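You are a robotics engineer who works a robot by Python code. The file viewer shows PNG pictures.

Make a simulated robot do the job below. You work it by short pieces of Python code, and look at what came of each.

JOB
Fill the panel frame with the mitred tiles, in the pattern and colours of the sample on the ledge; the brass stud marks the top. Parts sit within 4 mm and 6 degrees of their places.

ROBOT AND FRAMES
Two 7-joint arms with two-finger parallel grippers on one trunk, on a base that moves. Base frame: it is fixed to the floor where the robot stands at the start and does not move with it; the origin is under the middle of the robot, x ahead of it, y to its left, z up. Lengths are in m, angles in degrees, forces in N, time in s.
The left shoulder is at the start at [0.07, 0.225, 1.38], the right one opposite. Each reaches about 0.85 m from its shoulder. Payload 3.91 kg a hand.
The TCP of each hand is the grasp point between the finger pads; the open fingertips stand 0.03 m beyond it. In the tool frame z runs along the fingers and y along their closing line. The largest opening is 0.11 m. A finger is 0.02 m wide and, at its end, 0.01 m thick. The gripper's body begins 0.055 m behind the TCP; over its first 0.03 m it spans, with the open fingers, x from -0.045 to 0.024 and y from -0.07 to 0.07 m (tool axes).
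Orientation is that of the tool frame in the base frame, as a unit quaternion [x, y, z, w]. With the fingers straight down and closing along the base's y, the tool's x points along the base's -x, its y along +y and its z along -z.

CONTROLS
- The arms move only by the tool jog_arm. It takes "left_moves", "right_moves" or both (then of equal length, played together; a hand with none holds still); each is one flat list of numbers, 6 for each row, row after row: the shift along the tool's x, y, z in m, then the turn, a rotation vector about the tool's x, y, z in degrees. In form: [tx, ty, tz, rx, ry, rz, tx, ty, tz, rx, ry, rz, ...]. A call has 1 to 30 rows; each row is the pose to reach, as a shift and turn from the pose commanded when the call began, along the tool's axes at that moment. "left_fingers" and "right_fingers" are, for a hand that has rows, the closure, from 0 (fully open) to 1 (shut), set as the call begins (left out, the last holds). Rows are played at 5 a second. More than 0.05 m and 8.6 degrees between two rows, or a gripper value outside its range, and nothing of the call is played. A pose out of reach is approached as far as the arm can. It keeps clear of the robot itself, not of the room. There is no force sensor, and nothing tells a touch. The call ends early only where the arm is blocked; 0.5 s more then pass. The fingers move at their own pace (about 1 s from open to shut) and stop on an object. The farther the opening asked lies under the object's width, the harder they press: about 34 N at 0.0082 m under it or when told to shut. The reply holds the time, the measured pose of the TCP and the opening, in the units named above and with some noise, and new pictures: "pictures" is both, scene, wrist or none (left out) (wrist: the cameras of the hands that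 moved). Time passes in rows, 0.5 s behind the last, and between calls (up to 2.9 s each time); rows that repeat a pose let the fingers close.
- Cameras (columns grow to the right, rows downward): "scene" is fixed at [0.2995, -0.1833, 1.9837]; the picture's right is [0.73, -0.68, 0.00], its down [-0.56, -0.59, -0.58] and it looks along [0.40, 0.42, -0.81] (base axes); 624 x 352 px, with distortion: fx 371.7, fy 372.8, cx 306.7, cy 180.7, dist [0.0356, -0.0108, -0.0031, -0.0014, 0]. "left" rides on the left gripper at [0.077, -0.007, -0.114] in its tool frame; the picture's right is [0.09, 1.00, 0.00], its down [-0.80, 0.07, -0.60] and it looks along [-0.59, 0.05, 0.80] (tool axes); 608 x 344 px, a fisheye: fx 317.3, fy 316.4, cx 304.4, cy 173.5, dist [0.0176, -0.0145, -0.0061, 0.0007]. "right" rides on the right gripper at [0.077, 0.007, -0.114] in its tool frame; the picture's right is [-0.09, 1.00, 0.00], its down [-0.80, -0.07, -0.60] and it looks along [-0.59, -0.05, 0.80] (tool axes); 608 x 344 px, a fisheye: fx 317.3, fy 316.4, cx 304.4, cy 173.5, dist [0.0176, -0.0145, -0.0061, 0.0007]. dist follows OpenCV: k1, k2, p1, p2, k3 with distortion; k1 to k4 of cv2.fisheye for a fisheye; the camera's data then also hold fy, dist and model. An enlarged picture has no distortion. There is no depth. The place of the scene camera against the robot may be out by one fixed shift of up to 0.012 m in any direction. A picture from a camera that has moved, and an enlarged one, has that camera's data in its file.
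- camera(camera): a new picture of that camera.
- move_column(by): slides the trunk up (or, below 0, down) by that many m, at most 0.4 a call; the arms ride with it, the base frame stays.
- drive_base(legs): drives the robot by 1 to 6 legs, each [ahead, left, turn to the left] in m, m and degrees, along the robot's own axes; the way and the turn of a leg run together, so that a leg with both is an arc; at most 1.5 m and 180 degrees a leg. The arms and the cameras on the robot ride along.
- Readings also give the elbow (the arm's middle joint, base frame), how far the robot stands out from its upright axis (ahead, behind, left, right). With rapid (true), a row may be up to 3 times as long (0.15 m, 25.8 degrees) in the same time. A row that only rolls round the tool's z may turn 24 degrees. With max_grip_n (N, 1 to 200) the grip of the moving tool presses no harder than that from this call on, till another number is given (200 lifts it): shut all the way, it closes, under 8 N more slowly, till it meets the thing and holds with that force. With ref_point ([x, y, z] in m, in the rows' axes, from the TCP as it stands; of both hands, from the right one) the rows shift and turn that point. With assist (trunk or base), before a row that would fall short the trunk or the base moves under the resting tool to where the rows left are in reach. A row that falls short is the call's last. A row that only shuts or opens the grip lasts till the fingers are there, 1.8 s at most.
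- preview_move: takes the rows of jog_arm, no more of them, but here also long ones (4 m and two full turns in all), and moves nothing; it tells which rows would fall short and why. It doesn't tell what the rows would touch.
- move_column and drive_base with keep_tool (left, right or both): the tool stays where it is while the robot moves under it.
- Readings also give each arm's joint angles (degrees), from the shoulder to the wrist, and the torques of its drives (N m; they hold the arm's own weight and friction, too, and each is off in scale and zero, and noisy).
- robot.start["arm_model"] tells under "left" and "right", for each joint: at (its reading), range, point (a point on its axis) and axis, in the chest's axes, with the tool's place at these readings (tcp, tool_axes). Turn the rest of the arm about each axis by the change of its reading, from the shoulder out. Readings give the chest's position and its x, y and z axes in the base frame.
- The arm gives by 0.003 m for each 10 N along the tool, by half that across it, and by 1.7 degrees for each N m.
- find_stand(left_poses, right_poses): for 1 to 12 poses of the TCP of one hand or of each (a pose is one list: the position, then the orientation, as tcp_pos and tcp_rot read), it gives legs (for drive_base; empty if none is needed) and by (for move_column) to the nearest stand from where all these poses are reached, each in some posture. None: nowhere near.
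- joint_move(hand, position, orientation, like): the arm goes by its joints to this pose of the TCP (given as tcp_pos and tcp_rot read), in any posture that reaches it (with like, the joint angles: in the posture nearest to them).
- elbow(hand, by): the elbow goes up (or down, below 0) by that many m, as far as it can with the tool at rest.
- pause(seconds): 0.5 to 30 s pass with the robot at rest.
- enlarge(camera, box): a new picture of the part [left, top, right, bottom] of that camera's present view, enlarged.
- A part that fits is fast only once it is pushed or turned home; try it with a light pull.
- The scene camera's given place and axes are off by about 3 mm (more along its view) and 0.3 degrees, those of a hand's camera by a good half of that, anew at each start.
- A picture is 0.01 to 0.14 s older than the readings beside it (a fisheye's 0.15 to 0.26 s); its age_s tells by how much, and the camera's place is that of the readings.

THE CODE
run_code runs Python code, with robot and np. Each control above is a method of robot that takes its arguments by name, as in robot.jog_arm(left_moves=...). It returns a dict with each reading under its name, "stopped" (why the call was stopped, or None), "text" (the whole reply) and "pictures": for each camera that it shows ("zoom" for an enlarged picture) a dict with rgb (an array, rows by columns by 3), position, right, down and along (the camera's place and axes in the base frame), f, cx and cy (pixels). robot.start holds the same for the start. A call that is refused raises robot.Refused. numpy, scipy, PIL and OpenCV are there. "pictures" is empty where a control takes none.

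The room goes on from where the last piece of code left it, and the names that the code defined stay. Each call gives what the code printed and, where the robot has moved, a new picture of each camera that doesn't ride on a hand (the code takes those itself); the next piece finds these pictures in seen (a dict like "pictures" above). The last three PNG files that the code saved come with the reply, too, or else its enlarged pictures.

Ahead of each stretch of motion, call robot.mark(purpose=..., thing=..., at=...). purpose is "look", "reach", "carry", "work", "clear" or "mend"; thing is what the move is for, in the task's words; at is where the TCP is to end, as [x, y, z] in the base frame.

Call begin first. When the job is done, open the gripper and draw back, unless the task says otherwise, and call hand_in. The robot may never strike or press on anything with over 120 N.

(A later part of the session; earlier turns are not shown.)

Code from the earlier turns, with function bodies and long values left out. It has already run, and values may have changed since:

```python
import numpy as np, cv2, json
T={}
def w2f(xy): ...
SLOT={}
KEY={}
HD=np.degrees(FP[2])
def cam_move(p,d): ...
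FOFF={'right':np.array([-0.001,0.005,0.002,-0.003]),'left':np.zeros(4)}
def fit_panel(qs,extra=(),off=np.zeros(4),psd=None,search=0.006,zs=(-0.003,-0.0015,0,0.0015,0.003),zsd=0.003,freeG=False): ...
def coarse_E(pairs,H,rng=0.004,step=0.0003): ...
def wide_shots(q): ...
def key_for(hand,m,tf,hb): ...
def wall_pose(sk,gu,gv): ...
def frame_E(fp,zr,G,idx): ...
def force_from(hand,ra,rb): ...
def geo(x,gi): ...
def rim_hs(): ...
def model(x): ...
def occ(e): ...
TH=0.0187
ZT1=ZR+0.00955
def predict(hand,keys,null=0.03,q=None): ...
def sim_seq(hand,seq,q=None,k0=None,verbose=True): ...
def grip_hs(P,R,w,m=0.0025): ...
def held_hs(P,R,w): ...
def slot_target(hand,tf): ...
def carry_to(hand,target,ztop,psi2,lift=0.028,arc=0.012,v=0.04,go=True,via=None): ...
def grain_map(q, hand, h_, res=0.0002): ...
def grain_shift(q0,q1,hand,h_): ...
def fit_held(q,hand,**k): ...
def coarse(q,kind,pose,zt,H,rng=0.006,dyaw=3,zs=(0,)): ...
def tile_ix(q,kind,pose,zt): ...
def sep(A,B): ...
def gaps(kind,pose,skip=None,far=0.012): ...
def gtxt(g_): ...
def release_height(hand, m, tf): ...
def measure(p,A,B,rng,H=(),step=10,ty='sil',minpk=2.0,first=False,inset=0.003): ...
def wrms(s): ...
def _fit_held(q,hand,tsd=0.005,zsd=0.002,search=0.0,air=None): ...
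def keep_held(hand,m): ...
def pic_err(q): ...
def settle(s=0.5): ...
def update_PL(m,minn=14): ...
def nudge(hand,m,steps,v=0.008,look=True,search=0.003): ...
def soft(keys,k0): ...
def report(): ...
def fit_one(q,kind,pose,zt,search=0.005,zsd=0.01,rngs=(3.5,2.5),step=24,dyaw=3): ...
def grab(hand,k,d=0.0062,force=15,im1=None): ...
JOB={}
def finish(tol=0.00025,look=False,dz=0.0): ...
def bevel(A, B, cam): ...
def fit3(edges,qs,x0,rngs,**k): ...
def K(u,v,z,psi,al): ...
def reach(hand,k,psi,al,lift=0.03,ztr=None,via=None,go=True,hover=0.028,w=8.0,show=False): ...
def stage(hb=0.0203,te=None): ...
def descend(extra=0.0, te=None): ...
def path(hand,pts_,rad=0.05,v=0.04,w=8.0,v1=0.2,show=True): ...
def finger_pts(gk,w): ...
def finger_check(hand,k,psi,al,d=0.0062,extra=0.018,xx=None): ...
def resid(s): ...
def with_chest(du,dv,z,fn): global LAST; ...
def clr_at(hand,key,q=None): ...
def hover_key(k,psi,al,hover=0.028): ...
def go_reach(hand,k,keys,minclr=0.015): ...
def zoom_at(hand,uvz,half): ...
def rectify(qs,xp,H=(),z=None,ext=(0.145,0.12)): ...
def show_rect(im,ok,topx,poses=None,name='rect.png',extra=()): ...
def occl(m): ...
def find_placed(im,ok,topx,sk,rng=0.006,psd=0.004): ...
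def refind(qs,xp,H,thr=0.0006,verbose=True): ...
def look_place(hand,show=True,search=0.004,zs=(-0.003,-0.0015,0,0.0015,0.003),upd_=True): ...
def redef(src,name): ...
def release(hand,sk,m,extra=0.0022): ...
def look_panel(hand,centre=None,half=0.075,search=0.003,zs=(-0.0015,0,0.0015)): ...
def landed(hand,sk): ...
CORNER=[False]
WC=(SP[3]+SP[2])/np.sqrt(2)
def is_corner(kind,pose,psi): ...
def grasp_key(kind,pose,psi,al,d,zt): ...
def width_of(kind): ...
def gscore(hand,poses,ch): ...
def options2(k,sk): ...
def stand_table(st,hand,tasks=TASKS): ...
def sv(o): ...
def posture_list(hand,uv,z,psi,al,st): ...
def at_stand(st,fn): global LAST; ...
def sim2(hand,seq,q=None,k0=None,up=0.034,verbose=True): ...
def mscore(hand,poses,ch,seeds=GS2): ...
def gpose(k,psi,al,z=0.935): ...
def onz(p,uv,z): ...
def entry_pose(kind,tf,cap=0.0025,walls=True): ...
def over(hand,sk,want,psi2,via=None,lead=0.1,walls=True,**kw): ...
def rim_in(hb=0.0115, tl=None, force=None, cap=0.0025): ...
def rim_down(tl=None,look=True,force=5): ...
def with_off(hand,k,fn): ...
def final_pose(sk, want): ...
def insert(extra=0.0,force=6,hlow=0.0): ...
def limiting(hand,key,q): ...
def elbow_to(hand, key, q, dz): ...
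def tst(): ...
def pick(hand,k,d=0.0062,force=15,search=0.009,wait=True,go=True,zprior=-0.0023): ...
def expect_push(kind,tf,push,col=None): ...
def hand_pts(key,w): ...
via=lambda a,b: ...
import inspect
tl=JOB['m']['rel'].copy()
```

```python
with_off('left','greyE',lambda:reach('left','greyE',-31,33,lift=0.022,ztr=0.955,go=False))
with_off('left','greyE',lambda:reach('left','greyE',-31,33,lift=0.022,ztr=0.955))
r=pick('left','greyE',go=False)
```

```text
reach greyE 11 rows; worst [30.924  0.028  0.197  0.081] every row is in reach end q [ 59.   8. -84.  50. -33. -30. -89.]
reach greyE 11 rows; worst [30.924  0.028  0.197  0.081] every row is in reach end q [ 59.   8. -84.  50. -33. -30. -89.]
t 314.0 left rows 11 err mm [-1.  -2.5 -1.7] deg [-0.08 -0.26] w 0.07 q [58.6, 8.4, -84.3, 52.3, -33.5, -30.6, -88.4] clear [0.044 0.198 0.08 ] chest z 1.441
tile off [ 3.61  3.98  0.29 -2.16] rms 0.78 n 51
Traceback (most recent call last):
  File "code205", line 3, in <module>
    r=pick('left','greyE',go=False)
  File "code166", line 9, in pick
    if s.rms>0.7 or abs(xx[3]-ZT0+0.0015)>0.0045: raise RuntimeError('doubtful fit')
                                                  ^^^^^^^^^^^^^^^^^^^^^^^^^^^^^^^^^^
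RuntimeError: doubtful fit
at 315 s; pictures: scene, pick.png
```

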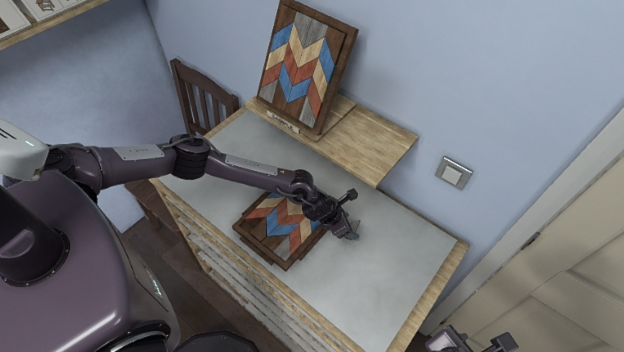

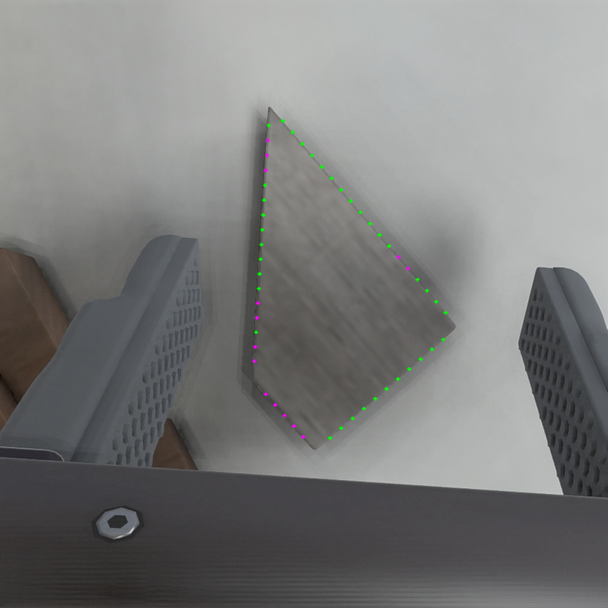

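```python
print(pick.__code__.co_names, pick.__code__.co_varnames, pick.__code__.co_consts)
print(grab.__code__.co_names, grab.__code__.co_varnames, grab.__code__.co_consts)
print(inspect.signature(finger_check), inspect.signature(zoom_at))
print(T['greyE'])
try:
    r=pick('left','greyE',go=False,search=0.007,wait=False)
except RuntimeError as e: print(e)
from PIL import Image
z=robot.enlarge(camera='left',box=[150,40,450,300])['pictures']['zoom']
Image.fromarray(z['rgb']).save('z.png')
```

```text
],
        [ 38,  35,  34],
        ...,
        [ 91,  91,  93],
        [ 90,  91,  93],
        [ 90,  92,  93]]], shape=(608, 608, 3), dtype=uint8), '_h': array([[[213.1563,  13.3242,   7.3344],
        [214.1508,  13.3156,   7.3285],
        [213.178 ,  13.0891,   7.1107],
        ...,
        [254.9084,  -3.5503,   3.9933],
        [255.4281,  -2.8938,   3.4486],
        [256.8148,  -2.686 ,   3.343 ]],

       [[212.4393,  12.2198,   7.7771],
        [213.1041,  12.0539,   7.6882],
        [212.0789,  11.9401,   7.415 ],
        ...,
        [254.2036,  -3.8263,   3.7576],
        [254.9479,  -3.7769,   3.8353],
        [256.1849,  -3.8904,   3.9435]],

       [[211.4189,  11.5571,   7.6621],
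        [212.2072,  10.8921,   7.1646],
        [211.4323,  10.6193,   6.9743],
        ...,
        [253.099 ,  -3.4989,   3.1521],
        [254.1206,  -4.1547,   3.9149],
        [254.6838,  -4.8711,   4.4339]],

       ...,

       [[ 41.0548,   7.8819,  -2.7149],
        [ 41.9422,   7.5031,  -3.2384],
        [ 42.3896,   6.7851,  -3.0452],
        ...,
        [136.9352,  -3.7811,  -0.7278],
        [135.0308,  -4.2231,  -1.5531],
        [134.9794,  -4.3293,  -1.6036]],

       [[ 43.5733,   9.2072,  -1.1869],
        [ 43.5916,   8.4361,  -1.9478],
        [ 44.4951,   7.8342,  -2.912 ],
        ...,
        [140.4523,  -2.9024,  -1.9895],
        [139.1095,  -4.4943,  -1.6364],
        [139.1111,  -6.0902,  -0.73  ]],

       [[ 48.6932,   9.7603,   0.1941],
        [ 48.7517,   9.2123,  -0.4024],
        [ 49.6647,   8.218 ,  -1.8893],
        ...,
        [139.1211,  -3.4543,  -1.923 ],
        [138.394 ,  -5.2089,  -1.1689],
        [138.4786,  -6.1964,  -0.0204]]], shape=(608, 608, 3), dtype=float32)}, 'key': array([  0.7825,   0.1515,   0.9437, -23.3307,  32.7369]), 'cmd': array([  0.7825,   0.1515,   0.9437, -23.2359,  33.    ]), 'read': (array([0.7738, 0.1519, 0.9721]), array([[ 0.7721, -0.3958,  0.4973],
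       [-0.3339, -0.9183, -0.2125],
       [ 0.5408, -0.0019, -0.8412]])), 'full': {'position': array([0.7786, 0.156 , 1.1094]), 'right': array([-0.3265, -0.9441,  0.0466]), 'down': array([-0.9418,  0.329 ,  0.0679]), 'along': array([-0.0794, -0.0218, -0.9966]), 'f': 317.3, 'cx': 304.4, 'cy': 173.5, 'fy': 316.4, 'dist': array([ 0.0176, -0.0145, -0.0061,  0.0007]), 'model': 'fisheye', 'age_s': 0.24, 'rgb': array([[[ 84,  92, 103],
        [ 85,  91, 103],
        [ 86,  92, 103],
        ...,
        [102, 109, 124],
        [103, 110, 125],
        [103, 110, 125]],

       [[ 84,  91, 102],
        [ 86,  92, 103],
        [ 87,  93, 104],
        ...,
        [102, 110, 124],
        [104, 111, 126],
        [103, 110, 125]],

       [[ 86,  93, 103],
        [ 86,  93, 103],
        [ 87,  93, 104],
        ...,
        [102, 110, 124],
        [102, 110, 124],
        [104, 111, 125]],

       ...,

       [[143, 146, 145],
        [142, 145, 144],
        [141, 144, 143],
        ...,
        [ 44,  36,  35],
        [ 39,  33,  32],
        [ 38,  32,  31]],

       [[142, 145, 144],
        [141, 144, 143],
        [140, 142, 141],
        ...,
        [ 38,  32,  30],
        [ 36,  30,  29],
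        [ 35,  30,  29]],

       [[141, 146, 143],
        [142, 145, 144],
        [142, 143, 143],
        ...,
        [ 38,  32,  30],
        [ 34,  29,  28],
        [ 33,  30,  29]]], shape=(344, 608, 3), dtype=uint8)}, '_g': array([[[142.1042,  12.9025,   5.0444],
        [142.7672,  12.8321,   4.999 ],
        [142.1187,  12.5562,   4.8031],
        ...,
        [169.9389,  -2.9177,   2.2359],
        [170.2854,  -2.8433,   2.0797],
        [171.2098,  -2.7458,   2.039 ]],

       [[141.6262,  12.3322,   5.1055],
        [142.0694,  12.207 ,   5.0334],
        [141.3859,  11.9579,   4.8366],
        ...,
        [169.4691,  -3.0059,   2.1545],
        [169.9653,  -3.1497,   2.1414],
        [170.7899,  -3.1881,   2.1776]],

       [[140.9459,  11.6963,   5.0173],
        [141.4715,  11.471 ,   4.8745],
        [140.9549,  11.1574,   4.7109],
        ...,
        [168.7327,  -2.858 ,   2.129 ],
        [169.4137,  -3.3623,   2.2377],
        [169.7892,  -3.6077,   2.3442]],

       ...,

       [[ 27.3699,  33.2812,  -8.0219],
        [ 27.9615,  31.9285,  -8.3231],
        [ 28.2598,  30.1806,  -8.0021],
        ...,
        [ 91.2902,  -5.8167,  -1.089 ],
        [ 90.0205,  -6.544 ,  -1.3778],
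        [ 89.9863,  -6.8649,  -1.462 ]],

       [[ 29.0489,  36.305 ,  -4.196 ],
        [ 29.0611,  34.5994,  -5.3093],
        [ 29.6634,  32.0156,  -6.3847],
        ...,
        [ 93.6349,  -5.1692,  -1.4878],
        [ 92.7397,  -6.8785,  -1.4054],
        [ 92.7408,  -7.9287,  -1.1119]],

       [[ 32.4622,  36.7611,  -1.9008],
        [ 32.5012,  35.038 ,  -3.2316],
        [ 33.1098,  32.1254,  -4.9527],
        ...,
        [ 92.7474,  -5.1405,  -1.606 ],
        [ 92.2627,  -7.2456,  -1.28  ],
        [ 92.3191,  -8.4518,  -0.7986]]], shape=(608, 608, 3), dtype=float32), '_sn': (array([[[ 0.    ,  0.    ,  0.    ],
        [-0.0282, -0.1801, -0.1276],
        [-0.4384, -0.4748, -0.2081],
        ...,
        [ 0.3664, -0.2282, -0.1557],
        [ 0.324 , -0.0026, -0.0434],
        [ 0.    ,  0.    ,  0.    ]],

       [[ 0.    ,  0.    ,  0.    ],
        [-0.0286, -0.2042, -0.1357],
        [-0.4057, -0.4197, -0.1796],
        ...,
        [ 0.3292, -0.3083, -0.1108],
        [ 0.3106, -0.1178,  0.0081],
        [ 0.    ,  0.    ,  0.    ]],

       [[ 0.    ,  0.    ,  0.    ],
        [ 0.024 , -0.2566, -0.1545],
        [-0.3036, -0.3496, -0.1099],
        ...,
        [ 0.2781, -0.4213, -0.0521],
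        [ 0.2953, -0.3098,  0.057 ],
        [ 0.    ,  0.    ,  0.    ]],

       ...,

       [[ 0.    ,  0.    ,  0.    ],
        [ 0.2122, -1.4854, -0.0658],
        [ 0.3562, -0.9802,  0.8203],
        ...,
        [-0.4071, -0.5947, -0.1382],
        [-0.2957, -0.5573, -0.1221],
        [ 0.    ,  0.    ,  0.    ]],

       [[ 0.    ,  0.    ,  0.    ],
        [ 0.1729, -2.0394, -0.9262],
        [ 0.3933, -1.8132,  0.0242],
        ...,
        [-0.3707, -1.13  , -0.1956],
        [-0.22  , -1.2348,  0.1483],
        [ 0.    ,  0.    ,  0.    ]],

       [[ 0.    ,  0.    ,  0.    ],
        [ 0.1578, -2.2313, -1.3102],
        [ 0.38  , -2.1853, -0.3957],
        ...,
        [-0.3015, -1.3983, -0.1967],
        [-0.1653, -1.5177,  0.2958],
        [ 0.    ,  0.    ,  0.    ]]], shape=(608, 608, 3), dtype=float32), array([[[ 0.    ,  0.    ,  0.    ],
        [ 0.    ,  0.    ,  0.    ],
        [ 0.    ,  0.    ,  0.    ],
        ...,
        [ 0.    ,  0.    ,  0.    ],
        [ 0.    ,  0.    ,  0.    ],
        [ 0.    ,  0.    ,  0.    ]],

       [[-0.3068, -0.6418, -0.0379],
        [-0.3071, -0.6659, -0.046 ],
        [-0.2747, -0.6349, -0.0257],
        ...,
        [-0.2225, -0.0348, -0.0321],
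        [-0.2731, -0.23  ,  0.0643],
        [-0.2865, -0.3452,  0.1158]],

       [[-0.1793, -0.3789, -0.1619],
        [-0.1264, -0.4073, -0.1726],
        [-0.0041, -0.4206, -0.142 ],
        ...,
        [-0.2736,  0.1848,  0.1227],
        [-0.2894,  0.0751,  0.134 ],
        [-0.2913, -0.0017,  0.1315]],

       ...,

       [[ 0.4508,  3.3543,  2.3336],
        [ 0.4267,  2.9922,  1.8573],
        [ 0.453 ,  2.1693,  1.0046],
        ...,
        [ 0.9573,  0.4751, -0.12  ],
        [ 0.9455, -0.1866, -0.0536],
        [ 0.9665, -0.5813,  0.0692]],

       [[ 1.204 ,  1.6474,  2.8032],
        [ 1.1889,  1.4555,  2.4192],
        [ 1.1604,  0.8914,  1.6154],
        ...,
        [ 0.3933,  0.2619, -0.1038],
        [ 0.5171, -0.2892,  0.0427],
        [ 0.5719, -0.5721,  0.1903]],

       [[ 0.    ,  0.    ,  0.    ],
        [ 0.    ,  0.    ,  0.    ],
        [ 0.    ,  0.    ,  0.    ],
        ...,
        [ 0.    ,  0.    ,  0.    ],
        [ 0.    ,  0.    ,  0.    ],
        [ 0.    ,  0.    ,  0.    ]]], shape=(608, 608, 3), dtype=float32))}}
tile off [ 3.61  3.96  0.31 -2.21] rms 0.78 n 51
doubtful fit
at 315 s; pictures: pick.png, z.png
```

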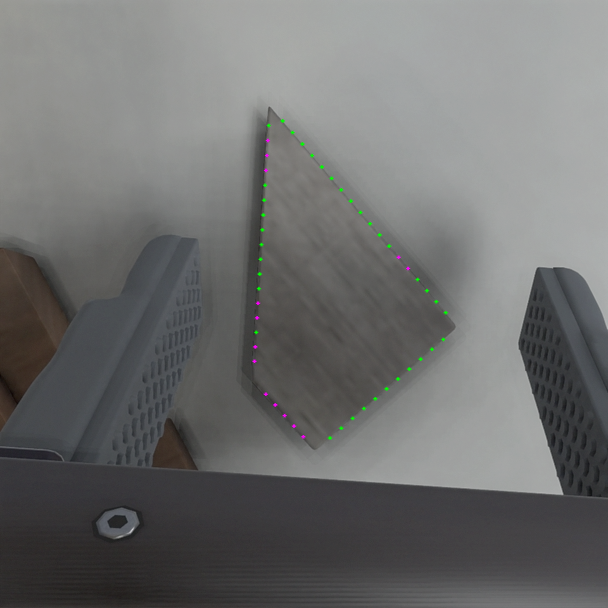

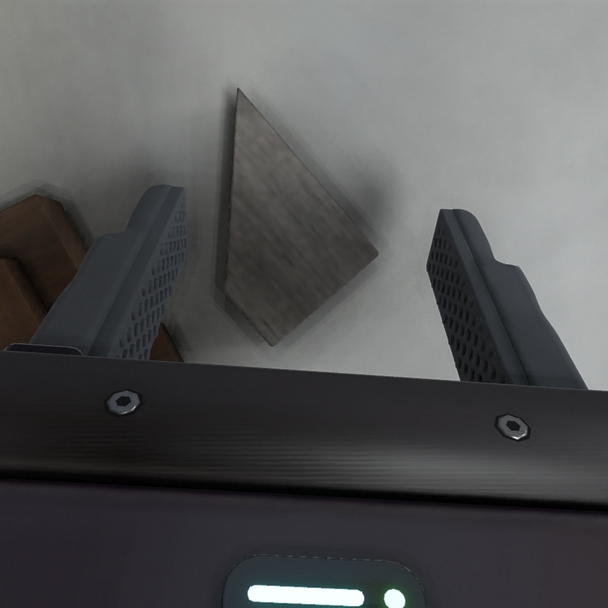

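```python
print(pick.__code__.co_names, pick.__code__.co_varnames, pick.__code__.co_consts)
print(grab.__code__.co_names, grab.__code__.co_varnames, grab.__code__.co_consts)
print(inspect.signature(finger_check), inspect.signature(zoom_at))
print(list(T['greyE'].keys()))
import dis, io
b=io.StringIO(); dis.dis(pick,file=b); 
lines=[l for l in b.getvalue().splitlines() if l.strip()]
print('\n'.join(' '.join(l.split()) for l in lines if 'LOAD' in l or 'STORE' in l or 'RAISE' in l)[:6000])
```

```text
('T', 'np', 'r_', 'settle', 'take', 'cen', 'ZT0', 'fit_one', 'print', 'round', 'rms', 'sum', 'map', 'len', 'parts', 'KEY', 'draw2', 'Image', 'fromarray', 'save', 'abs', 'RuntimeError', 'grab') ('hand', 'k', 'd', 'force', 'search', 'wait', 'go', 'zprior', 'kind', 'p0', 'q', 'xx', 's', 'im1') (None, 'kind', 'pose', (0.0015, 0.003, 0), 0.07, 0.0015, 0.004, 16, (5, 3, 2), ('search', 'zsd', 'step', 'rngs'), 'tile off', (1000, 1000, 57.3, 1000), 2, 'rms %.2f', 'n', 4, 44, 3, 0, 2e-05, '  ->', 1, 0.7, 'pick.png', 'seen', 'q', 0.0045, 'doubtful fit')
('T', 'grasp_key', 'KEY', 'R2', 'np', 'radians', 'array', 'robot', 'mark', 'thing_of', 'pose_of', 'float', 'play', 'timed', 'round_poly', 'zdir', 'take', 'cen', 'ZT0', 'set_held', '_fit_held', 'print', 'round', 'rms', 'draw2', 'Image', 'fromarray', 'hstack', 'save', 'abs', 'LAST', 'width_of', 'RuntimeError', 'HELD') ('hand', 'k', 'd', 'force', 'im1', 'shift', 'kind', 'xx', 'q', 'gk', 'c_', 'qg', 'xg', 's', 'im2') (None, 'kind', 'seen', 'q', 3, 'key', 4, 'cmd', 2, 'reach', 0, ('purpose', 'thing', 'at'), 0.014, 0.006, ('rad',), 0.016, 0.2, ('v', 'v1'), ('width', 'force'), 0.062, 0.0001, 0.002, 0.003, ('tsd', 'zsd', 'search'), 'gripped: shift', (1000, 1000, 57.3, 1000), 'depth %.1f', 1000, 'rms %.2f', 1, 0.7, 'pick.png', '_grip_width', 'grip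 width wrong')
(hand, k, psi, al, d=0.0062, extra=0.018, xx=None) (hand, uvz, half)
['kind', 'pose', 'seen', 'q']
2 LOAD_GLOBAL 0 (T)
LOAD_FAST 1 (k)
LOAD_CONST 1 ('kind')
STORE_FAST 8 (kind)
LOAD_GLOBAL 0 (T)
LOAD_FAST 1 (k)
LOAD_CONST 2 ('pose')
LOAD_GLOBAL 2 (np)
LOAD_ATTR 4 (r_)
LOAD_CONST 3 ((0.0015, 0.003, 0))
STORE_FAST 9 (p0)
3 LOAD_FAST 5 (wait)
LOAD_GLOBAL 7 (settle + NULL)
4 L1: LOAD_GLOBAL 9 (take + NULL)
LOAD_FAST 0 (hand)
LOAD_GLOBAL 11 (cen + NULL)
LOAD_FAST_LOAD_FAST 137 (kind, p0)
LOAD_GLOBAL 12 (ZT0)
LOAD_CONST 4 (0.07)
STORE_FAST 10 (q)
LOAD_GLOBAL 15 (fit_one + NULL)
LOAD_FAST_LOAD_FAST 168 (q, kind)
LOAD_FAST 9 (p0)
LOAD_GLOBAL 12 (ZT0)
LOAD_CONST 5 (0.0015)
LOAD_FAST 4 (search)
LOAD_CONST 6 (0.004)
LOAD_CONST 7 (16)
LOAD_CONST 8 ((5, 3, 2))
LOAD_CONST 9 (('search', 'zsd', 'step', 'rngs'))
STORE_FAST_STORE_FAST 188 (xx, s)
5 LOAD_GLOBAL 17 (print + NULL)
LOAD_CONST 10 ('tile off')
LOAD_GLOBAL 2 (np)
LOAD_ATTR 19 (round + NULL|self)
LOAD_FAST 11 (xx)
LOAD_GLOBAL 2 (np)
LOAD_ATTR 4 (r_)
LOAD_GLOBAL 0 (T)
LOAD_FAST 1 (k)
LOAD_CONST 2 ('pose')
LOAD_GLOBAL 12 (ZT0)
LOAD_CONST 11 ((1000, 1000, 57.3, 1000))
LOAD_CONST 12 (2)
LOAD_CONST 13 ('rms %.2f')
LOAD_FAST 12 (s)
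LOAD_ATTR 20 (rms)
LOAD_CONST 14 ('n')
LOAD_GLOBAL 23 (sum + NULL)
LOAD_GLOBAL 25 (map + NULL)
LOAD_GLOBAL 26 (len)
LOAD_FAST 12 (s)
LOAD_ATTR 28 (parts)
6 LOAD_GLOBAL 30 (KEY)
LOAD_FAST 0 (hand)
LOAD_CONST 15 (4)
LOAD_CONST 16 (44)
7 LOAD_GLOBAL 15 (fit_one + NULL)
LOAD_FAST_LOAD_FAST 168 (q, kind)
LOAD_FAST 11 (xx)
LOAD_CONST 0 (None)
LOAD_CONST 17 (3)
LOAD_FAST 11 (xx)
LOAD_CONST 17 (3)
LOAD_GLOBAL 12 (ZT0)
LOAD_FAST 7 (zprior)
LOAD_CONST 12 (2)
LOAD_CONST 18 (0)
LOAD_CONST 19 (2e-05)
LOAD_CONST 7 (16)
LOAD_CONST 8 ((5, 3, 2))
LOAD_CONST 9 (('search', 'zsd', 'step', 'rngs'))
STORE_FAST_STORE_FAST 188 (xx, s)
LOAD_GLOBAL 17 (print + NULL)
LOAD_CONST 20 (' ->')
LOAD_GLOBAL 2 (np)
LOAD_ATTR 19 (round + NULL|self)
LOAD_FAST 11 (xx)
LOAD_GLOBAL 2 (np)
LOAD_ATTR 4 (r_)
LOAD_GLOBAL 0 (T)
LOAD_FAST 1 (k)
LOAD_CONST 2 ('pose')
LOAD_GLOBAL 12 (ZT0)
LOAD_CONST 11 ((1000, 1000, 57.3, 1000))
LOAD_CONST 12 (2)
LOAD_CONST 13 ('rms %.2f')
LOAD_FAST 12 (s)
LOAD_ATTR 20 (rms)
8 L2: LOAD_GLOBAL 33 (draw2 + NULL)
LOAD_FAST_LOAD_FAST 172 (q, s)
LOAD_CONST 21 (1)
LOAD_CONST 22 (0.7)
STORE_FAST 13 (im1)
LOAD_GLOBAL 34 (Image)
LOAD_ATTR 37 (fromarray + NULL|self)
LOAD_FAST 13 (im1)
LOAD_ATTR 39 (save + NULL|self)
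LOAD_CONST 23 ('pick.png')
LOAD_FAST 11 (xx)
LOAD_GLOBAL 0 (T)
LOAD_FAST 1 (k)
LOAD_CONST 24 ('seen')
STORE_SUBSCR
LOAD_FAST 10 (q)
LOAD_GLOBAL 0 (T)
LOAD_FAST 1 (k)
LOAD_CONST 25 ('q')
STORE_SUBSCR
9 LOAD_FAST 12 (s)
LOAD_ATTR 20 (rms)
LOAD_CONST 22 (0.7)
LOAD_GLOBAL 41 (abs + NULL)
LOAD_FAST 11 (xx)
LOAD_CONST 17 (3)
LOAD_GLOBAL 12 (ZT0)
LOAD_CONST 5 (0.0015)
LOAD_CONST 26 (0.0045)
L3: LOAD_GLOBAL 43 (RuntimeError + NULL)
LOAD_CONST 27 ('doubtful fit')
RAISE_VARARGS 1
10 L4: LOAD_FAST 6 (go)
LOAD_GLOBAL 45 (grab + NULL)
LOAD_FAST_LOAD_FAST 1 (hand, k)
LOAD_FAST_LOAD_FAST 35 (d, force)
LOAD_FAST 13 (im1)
at 315 s; pictures: none, as the robot has not moved
```

```python
print(finger_check('left','greyE',-31,33,d=0.006,xx=T['greyE']['seen']))
print(w2f(T['greyE']['seen'][:2]) if True else None, T['greyE']['kind'], CORNER)
want={'near':1.2,'left':1.5,'push':[(2,5),(1,4),(3,5)]}
p=final_pose((1,5),want); print(p, SLOT[(1,5)]['pose'], gtxt(gaps(SLOT[(1,5)]['kind'],p)))
print(gtxt(gaps(SLOT[(1,5)]['kind'],SLOT[(1,5)]['pose'])))
```

```text
{'frame': np.float64(26.8)}
[ 0.0812 -0.1787] P [np.True_]
[-0.1111  0.0735  0.    ] [-0.1115  0.0746  0.    ] near:1.2 left:1.5 24:1.3 25:-2.0 14:-1.0
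near:0.8 left:0.5 24:2.3 25:-1.0 14:-1.4
at 315 s; pictures: none, as the robot has not moved
```

```python
r=grab('left','greyE',d=0.006)
```

```text
t 316.3 left rows 4 err mm [-1.8  0.   0.8] deg [-0.14 -0.38] w 0.07 q [56.8, 5.2, -86.0, 45.2, -29.5, -27.6, -90.5] clear [0.067 0.197 0.053] chest z 1.441
t 318.1 left rows 1 err mm [-1.5 -2.8  0.7] deg [-0.01 -0.05] w 0.0513 q [56.7, 5.6, -86.2, 45.9, -29.0, -27.8, -90.4] clear [0.068 0.198 0.052] chest z 1.4411
gripped: shift [ 0.62 -0.2  -0.32 -0.18] depth 5.8 rms 0.59
at 318 s; pictures: scene, pick.png
```

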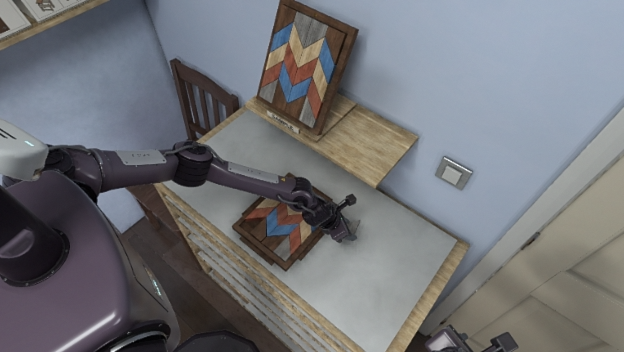

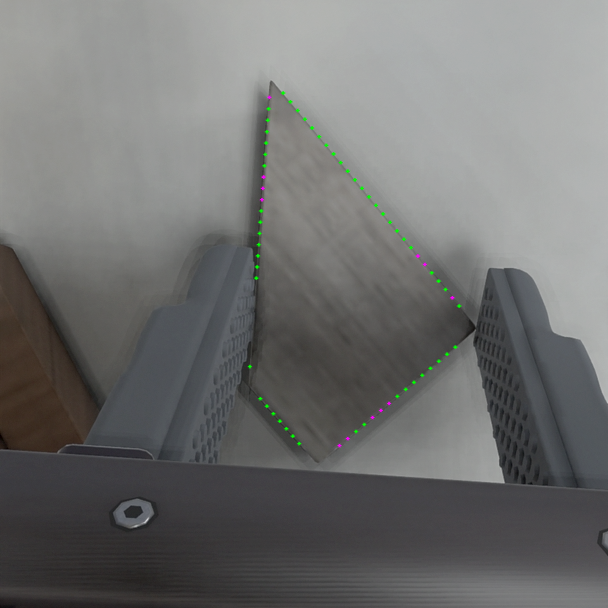

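```python
want={'near':1.1,'left':1.3,'push':[(2,5),(1,4),(3,5)]}
tf=final_pose((1,5),want); te=entry_pose((1,5),tf,walls=False) if 'walls' in inspect.signature(entry_pose).parameters else None
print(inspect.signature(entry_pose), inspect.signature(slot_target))
print(tf,te,gtxt(gaps('P',tf)),'|',gtxt(gaps('P',te)))
b=io.StringIO(); dis.dis(over,file=b)
lines=[' '.join(l.split()) for l in b.getvalue().splitlines() if l.strip()]
print(' ; '.join(l.split('(',1)[1][:-1] if '(' in l else l for l in lines if 'LOAD' in l or 'STORE' in l or 'BINARY_OP' in l)[:3000])
```

```text
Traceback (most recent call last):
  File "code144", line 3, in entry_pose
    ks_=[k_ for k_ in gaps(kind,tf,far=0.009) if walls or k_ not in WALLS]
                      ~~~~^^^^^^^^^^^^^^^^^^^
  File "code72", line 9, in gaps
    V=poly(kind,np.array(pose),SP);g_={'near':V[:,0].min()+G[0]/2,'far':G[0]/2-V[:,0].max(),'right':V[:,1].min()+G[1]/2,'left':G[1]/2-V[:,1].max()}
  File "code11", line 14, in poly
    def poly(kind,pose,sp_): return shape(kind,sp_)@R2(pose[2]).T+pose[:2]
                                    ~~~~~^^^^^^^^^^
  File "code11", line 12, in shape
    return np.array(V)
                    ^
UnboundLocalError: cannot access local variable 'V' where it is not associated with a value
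at 318 s; pictures: none, as the robot has not moved
```

```python
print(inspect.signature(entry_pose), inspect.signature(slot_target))
te=entry_pose('P',tf,walls=False)
print(tf,te,gtxt(gaps('P',tf)),'|',gtxt(gaps('P',te)))
b=io.StringIO(); dis.dis(over,file=b)
lines=[' '.join(l.split()) for l in b.getvalue().splitlines() if l.strip()]
print(' ; '.join(l.split('(',1)[1][:-1] if '(' in l else l for l in lines if 'LOAD' in l or 'STORE' in l or 'BINARY_OP' in l)[:3000])
```

```text
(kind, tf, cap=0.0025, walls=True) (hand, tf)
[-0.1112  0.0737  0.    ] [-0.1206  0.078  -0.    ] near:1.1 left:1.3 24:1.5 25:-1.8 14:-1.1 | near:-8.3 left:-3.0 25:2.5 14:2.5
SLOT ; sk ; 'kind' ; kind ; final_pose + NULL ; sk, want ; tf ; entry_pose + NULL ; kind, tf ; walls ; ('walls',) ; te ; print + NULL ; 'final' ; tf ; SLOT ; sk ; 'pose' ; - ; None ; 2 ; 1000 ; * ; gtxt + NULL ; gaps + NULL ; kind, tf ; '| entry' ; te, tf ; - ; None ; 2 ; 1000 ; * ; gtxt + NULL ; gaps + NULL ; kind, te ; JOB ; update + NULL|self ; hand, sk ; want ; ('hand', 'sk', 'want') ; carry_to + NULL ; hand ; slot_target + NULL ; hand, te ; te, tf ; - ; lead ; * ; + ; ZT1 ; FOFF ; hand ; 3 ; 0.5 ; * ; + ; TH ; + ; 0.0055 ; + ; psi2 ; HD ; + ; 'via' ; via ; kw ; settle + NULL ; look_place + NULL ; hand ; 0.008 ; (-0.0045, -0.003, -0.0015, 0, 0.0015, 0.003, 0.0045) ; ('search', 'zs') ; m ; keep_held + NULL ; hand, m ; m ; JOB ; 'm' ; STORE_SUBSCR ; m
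at 318 s; pictures: none, as the robot has not moved
```

```python
tg=slot_target('left',te+(te-tf)*0.1)
zt=ZT1+FOFF['left'][3]*0.5+TH+0.0055
print(KEY['left'], w2f(KEY['left'][:2]), zt)
r=carry_to('left',tg,zt,-45+HD,lift=0.026,arc=0.005,go=False)
print(type(r))
try:
    for k_ in r: print(np.round(w2f(k_[:2]),3),np.round(k_[2:],3))
except Exception as e: print(e, r)
```

```text
[  0.7842   0.1515   0.914  -22.836   33.    ] [ 0.0872 -0.1822] 0.955585609540157
carry 12 rows; worst [28.358  0.035  0.198  0.07 ] every row is in reach end q [  45.   70.  -94.  115.  -13.  -27. -107.]
<class 'numpy.ndarray'>
[ 0.085 -0.18 ] [  0.932 -22.836  33.   ]
[ 0.076 -0.167] [  0.954 -23.387  33.   ]
[ 0.053 -0.138] [  0.955 -25.011  33.   ]
[ 0.03  -0.108] [  0.955 -26.664  33.   ]
[ 0.007 -0.079] [  0.955 -28.317  33.   ]
[-0.016 -0.049] [  0.955 -29.971  33.   ]
[-0.039 -0.02 ] [  0.955 -31.625  33.   ]
[-0.062  0.01 ] [  0.955 -33.28   33.   ]
[-0.083  0.038] [  0.955 -34.825  33.   ]
[-0.099  0.059] [  0.955 -35.992  33.   ]
[-0.11   0.073] [  0.954 -36.778  33.   ]
[-0.114  0.077] [  0.95  -37.034  33.   ]
at 318 s; pictures: scene
```

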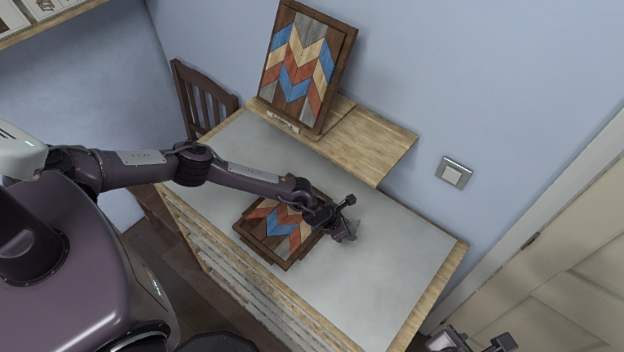

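```python
r=over('left',(1,5),want,-45,lift=0.026,arc=0.005,walls=False)
```

```text
final [ 0.2993 -0.808 ] near:1.1 left:1.3 24:1.5 25:-1.8 14:-1.1 | entry [-9.3574  4.3034] near:-8.3 left:-3.0 25:2.5 14:2.5
carry 12 rows; worst [28.358  0.035  0.198  0.07 ] every row is in reach end q [  45.   70.  -94.  115.  -13.  -27. -107.]
t 321.4 left rows 12 err mm [-2.3 -2.8 -0.5] deg [ 0.03 -0.23] w 0.0513 q [46.6, 69.9, -96.3, 116.4, -12.3, -28.0, -106.5] clear [0.193 0.397 0.087] chest z 1.44
held moved [-0.1  -0.04  0.03 -0.05  0.06  0.23] tilt [-0.13  0.73] depth 5.8 rms 0.41
frame [2.74 4.15 0.25] dz -1.16 tilt [ 0.14 -0.15] rms 0.37 n 524 | tile in frame [-121.06   78.63   -0.14] bottom 25.0
  placed tiles differ by 23:(-0.3 0.4 0.2) 24:(-0.0 0.3 -0.0) 12:(-0.3 0.5 0.1) 13:(-0.0 0.6 -0.1) 14:(-0.1 0.3 0.3)
  gaps near:-8.8 left:-3.6 25:3.1 14:2.4
at 322 s; pictures: scene, place.png
```

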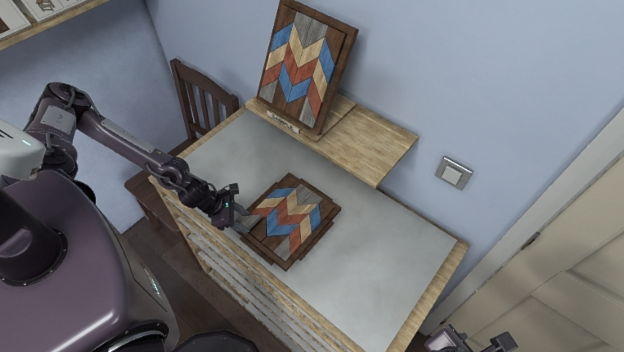

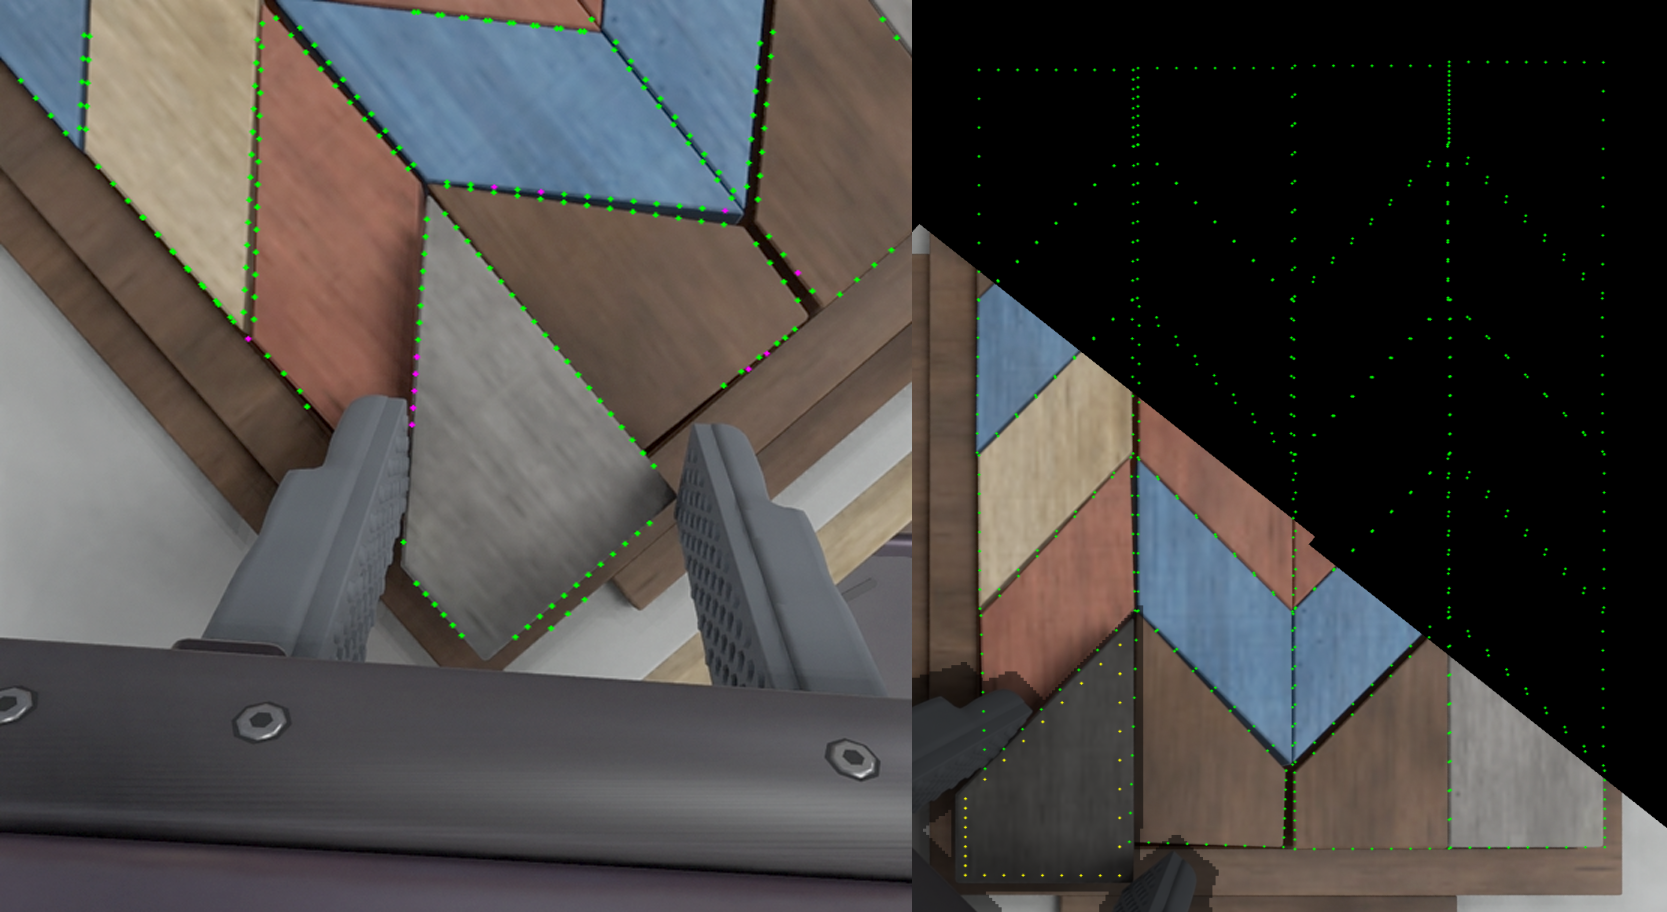

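```python
r=rim_in()
```

```text
entry [-9.4179  4.2877] near:-8.3 left:-3.0 25:2.5 14:2.5 | low near:1.1 left:1.3 24:1.4 25:-1.8 14:-1.1
t 323.2 left rows 5 err mm [-1.1 -1.  -0.2] deg [-0.11 -0.23] w 0.0513 q [46.2, 67.1, -96.1, 112.8, -12.1, -27.2, -106.6] clear [0.187 0.386 0.074] chest z 1.44
  found moved 23:(1.3 -0.4 0.0) 25:(0.9 -0.8 0.5)
held moved [ 0.05  0.08  0.05  0.32 -0.    0.02] tilt [-0.22  0.72] depth 6.1 rms 0.40
frame [2.12 3.82 0.4 ] dz -1.40 tilt [ 0.22 -0.13] rms 0.31 n 571 | tile in frame [-110.3    74.37   -0.24] bottom 12.1
  placed tiles differ by 45:(0.4 0.1 -0.1) 33:(0.5 0.2 -0.1) 34:(0.5 0.0 -0.3) 35:(0.5 0.2 -0.1) 23:(-1.0 0.4 -0.1) 24:(0.4 0.1 -0.2) 25:(0.1 -0.4 0.5) 12:(0.4 -0.2 -0.1) 13:(0.5 -0.0 -0.2) 14:(1.0 0.5 -0.9)
  gaps near:1.9 left:0.6 24:1.3 25:0.2 14:-1.3
  commanded [  9.83  -4.89 -13.47] missed by [ 0.93  0.63  0.56 -0.24] F [-1.6  0.9  1.8]
at 324 s; pictures: scene, place.png
```

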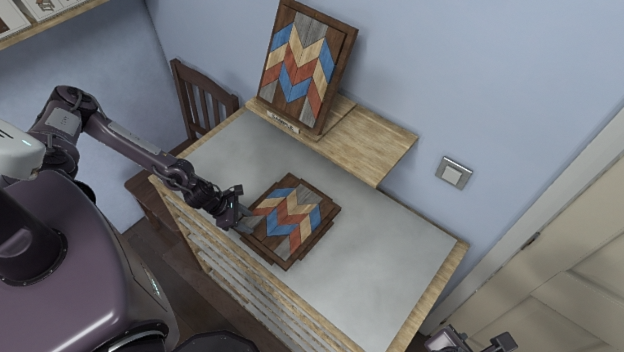

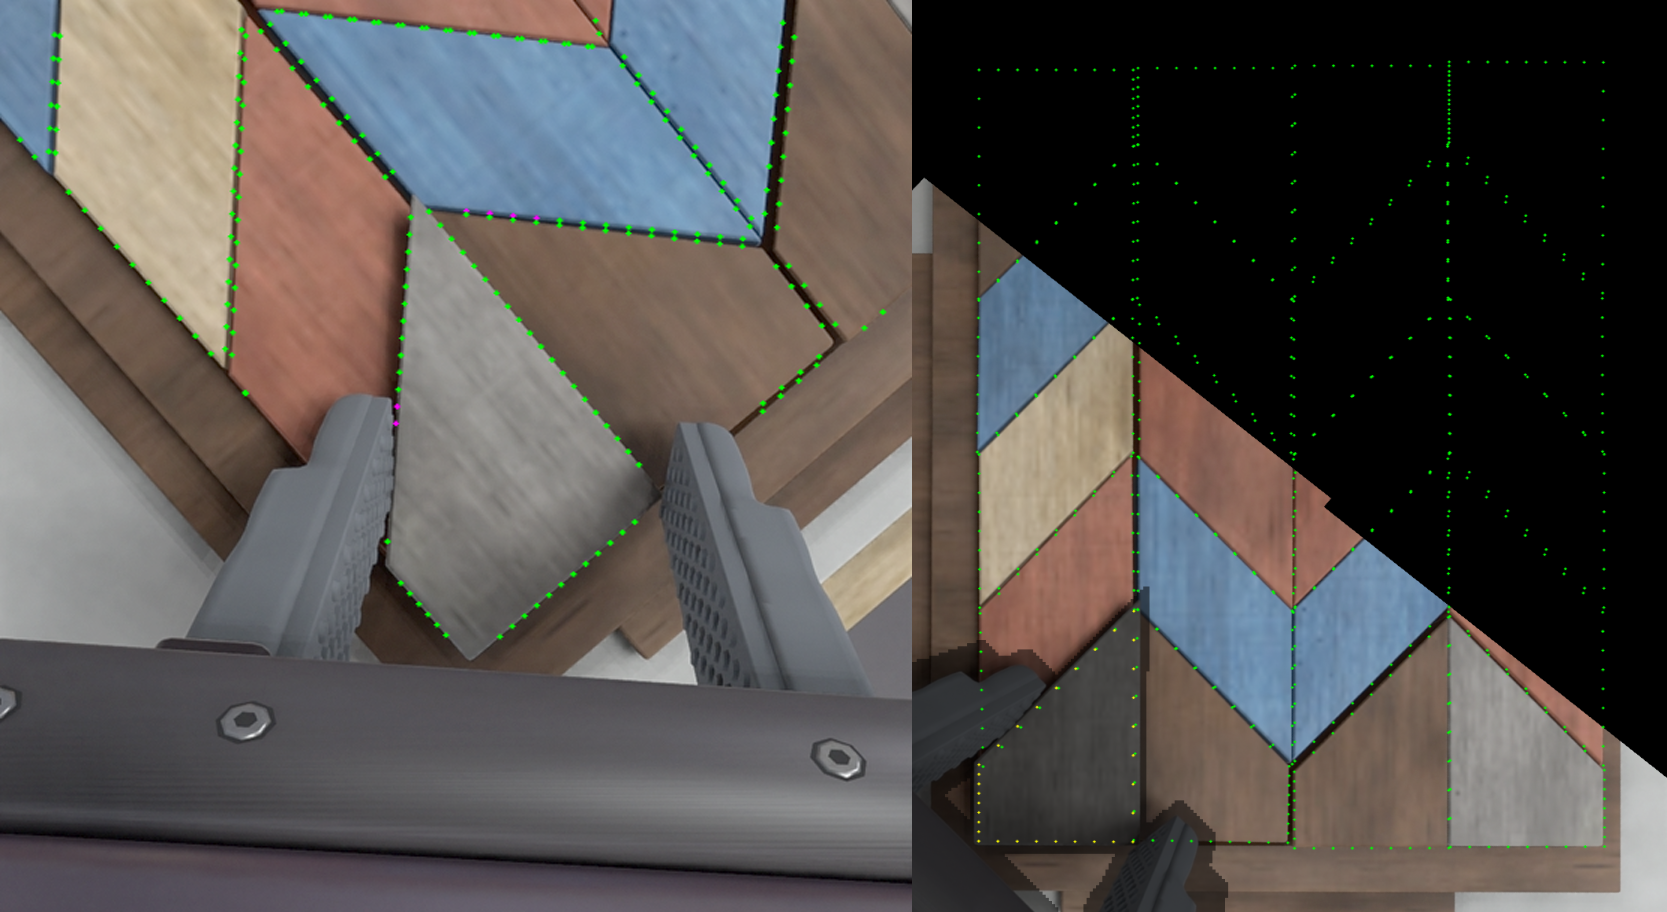

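```python
def brief(f,n=3500):
    b=io.StringIO(); dis.dis(f,file=b)
    lines=[' '.join(l.split()) for l in b.getvalue().splitlines() if l.strip()]
    print(f.__name__,' ; '.join(l.split('(',1)[1][:-1] if '(' in l else l for l in lines if 'LOAD' in l or 'STORE' in l or 'BINARY_OP' in l or 'COMPARE' in l)[:n])
brief(rim_down); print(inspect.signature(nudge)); brief(nudge)
z=robot.enlarge(camera='left',box=[240,150,360,270])['pictures']['zoom']
Image.fromarray(z['rgb']).save('z.png')
```

```text
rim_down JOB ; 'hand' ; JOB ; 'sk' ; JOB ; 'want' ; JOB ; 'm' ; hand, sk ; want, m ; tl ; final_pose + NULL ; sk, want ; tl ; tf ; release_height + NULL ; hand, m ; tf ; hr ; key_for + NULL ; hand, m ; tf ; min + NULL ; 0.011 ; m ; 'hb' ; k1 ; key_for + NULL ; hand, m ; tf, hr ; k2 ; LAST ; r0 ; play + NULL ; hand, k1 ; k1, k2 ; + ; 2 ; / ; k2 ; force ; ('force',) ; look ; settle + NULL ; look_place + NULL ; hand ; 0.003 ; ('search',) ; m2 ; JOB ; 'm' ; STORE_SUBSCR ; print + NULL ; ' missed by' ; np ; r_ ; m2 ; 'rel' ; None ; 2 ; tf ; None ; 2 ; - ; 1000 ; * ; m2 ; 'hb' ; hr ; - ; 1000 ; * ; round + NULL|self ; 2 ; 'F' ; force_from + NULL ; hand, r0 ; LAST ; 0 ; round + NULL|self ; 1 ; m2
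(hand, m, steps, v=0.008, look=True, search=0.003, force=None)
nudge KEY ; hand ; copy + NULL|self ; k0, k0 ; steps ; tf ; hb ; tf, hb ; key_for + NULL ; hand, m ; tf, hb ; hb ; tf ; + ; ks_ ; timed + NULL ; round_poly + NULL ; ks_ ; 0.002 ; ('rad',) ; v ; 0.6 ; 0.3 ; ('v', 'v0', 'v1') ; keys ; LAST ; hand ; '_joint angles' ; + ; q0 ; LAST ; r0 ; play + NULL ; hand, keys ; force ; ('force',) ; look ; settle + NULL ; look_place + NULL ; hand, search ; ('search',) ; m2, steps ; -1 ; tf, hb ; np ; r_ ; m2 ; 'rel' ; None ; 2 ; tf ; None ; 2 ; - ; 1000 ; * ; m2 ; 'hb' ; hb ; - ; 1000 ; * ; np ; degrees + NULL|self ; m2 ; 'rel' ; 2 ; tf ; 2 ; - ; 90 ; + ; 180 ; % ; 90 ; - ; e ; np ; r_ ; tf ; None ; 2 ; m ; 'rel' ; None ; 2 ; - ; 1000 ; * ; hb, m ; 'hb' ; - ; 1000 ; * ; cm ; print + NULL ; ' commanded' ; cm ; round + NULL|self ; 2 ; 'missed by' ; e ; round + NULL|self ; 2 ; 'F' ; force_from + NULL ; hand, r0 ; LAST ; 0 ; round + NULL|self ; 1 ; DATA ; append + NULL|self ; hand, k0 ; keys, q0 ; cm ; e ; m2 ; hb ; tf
at 324 s; pictures: z.png
```

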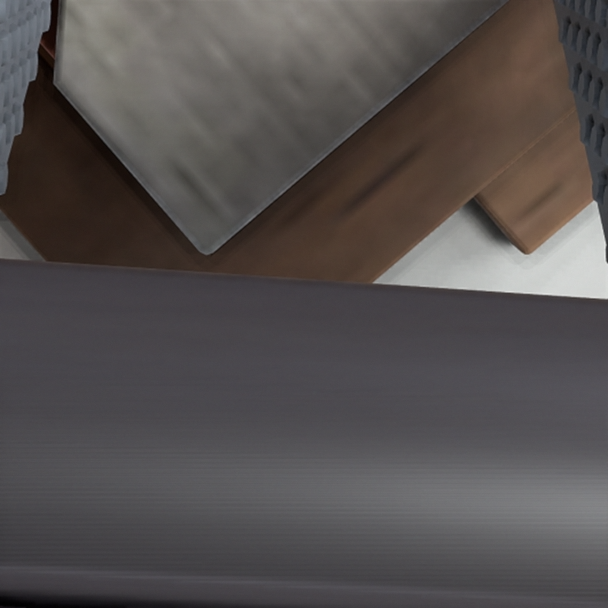

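```python
tl=np.array([-0.1106,0.0735,-0.002])
r=rim_down(tl=tl,force=6)
```

```text
t 324.5 left rows 3 err mm [-0.3 -0.9  0.6] deg [-0.2  -0.27] w 0.0514 q [45.8, 66.4, -96.3, 111.9, -11.5, -27.2, -106.9] clear [0.188 0.385 0.07 ] chest z 1.44
held moved [ 0.02  0.05  0.03  0.17 -0.    0.04] tilt [-0.21  0.75] depth 6.0 rms 0.39
frame [1.75 4.17 0.41] dz -1.07 tilt [ 0.32 -0.13] rms 0.30 n 559 | tile in frame [-110.28   73.09   -0.27] bottom 6.8
  placed tiles differ by 25:(0.2 -1.1 0.9) 14:(0.5 0.2 -0.6)
  gaps near:1.9 left:1.9 24:0.4 25:-0.4 14:0.1
  missed by [ 0.32 -0.41 -0.48] F [ 0.3 -0.3 -0.4]
at 325 s; pictures: scene, place.png
```

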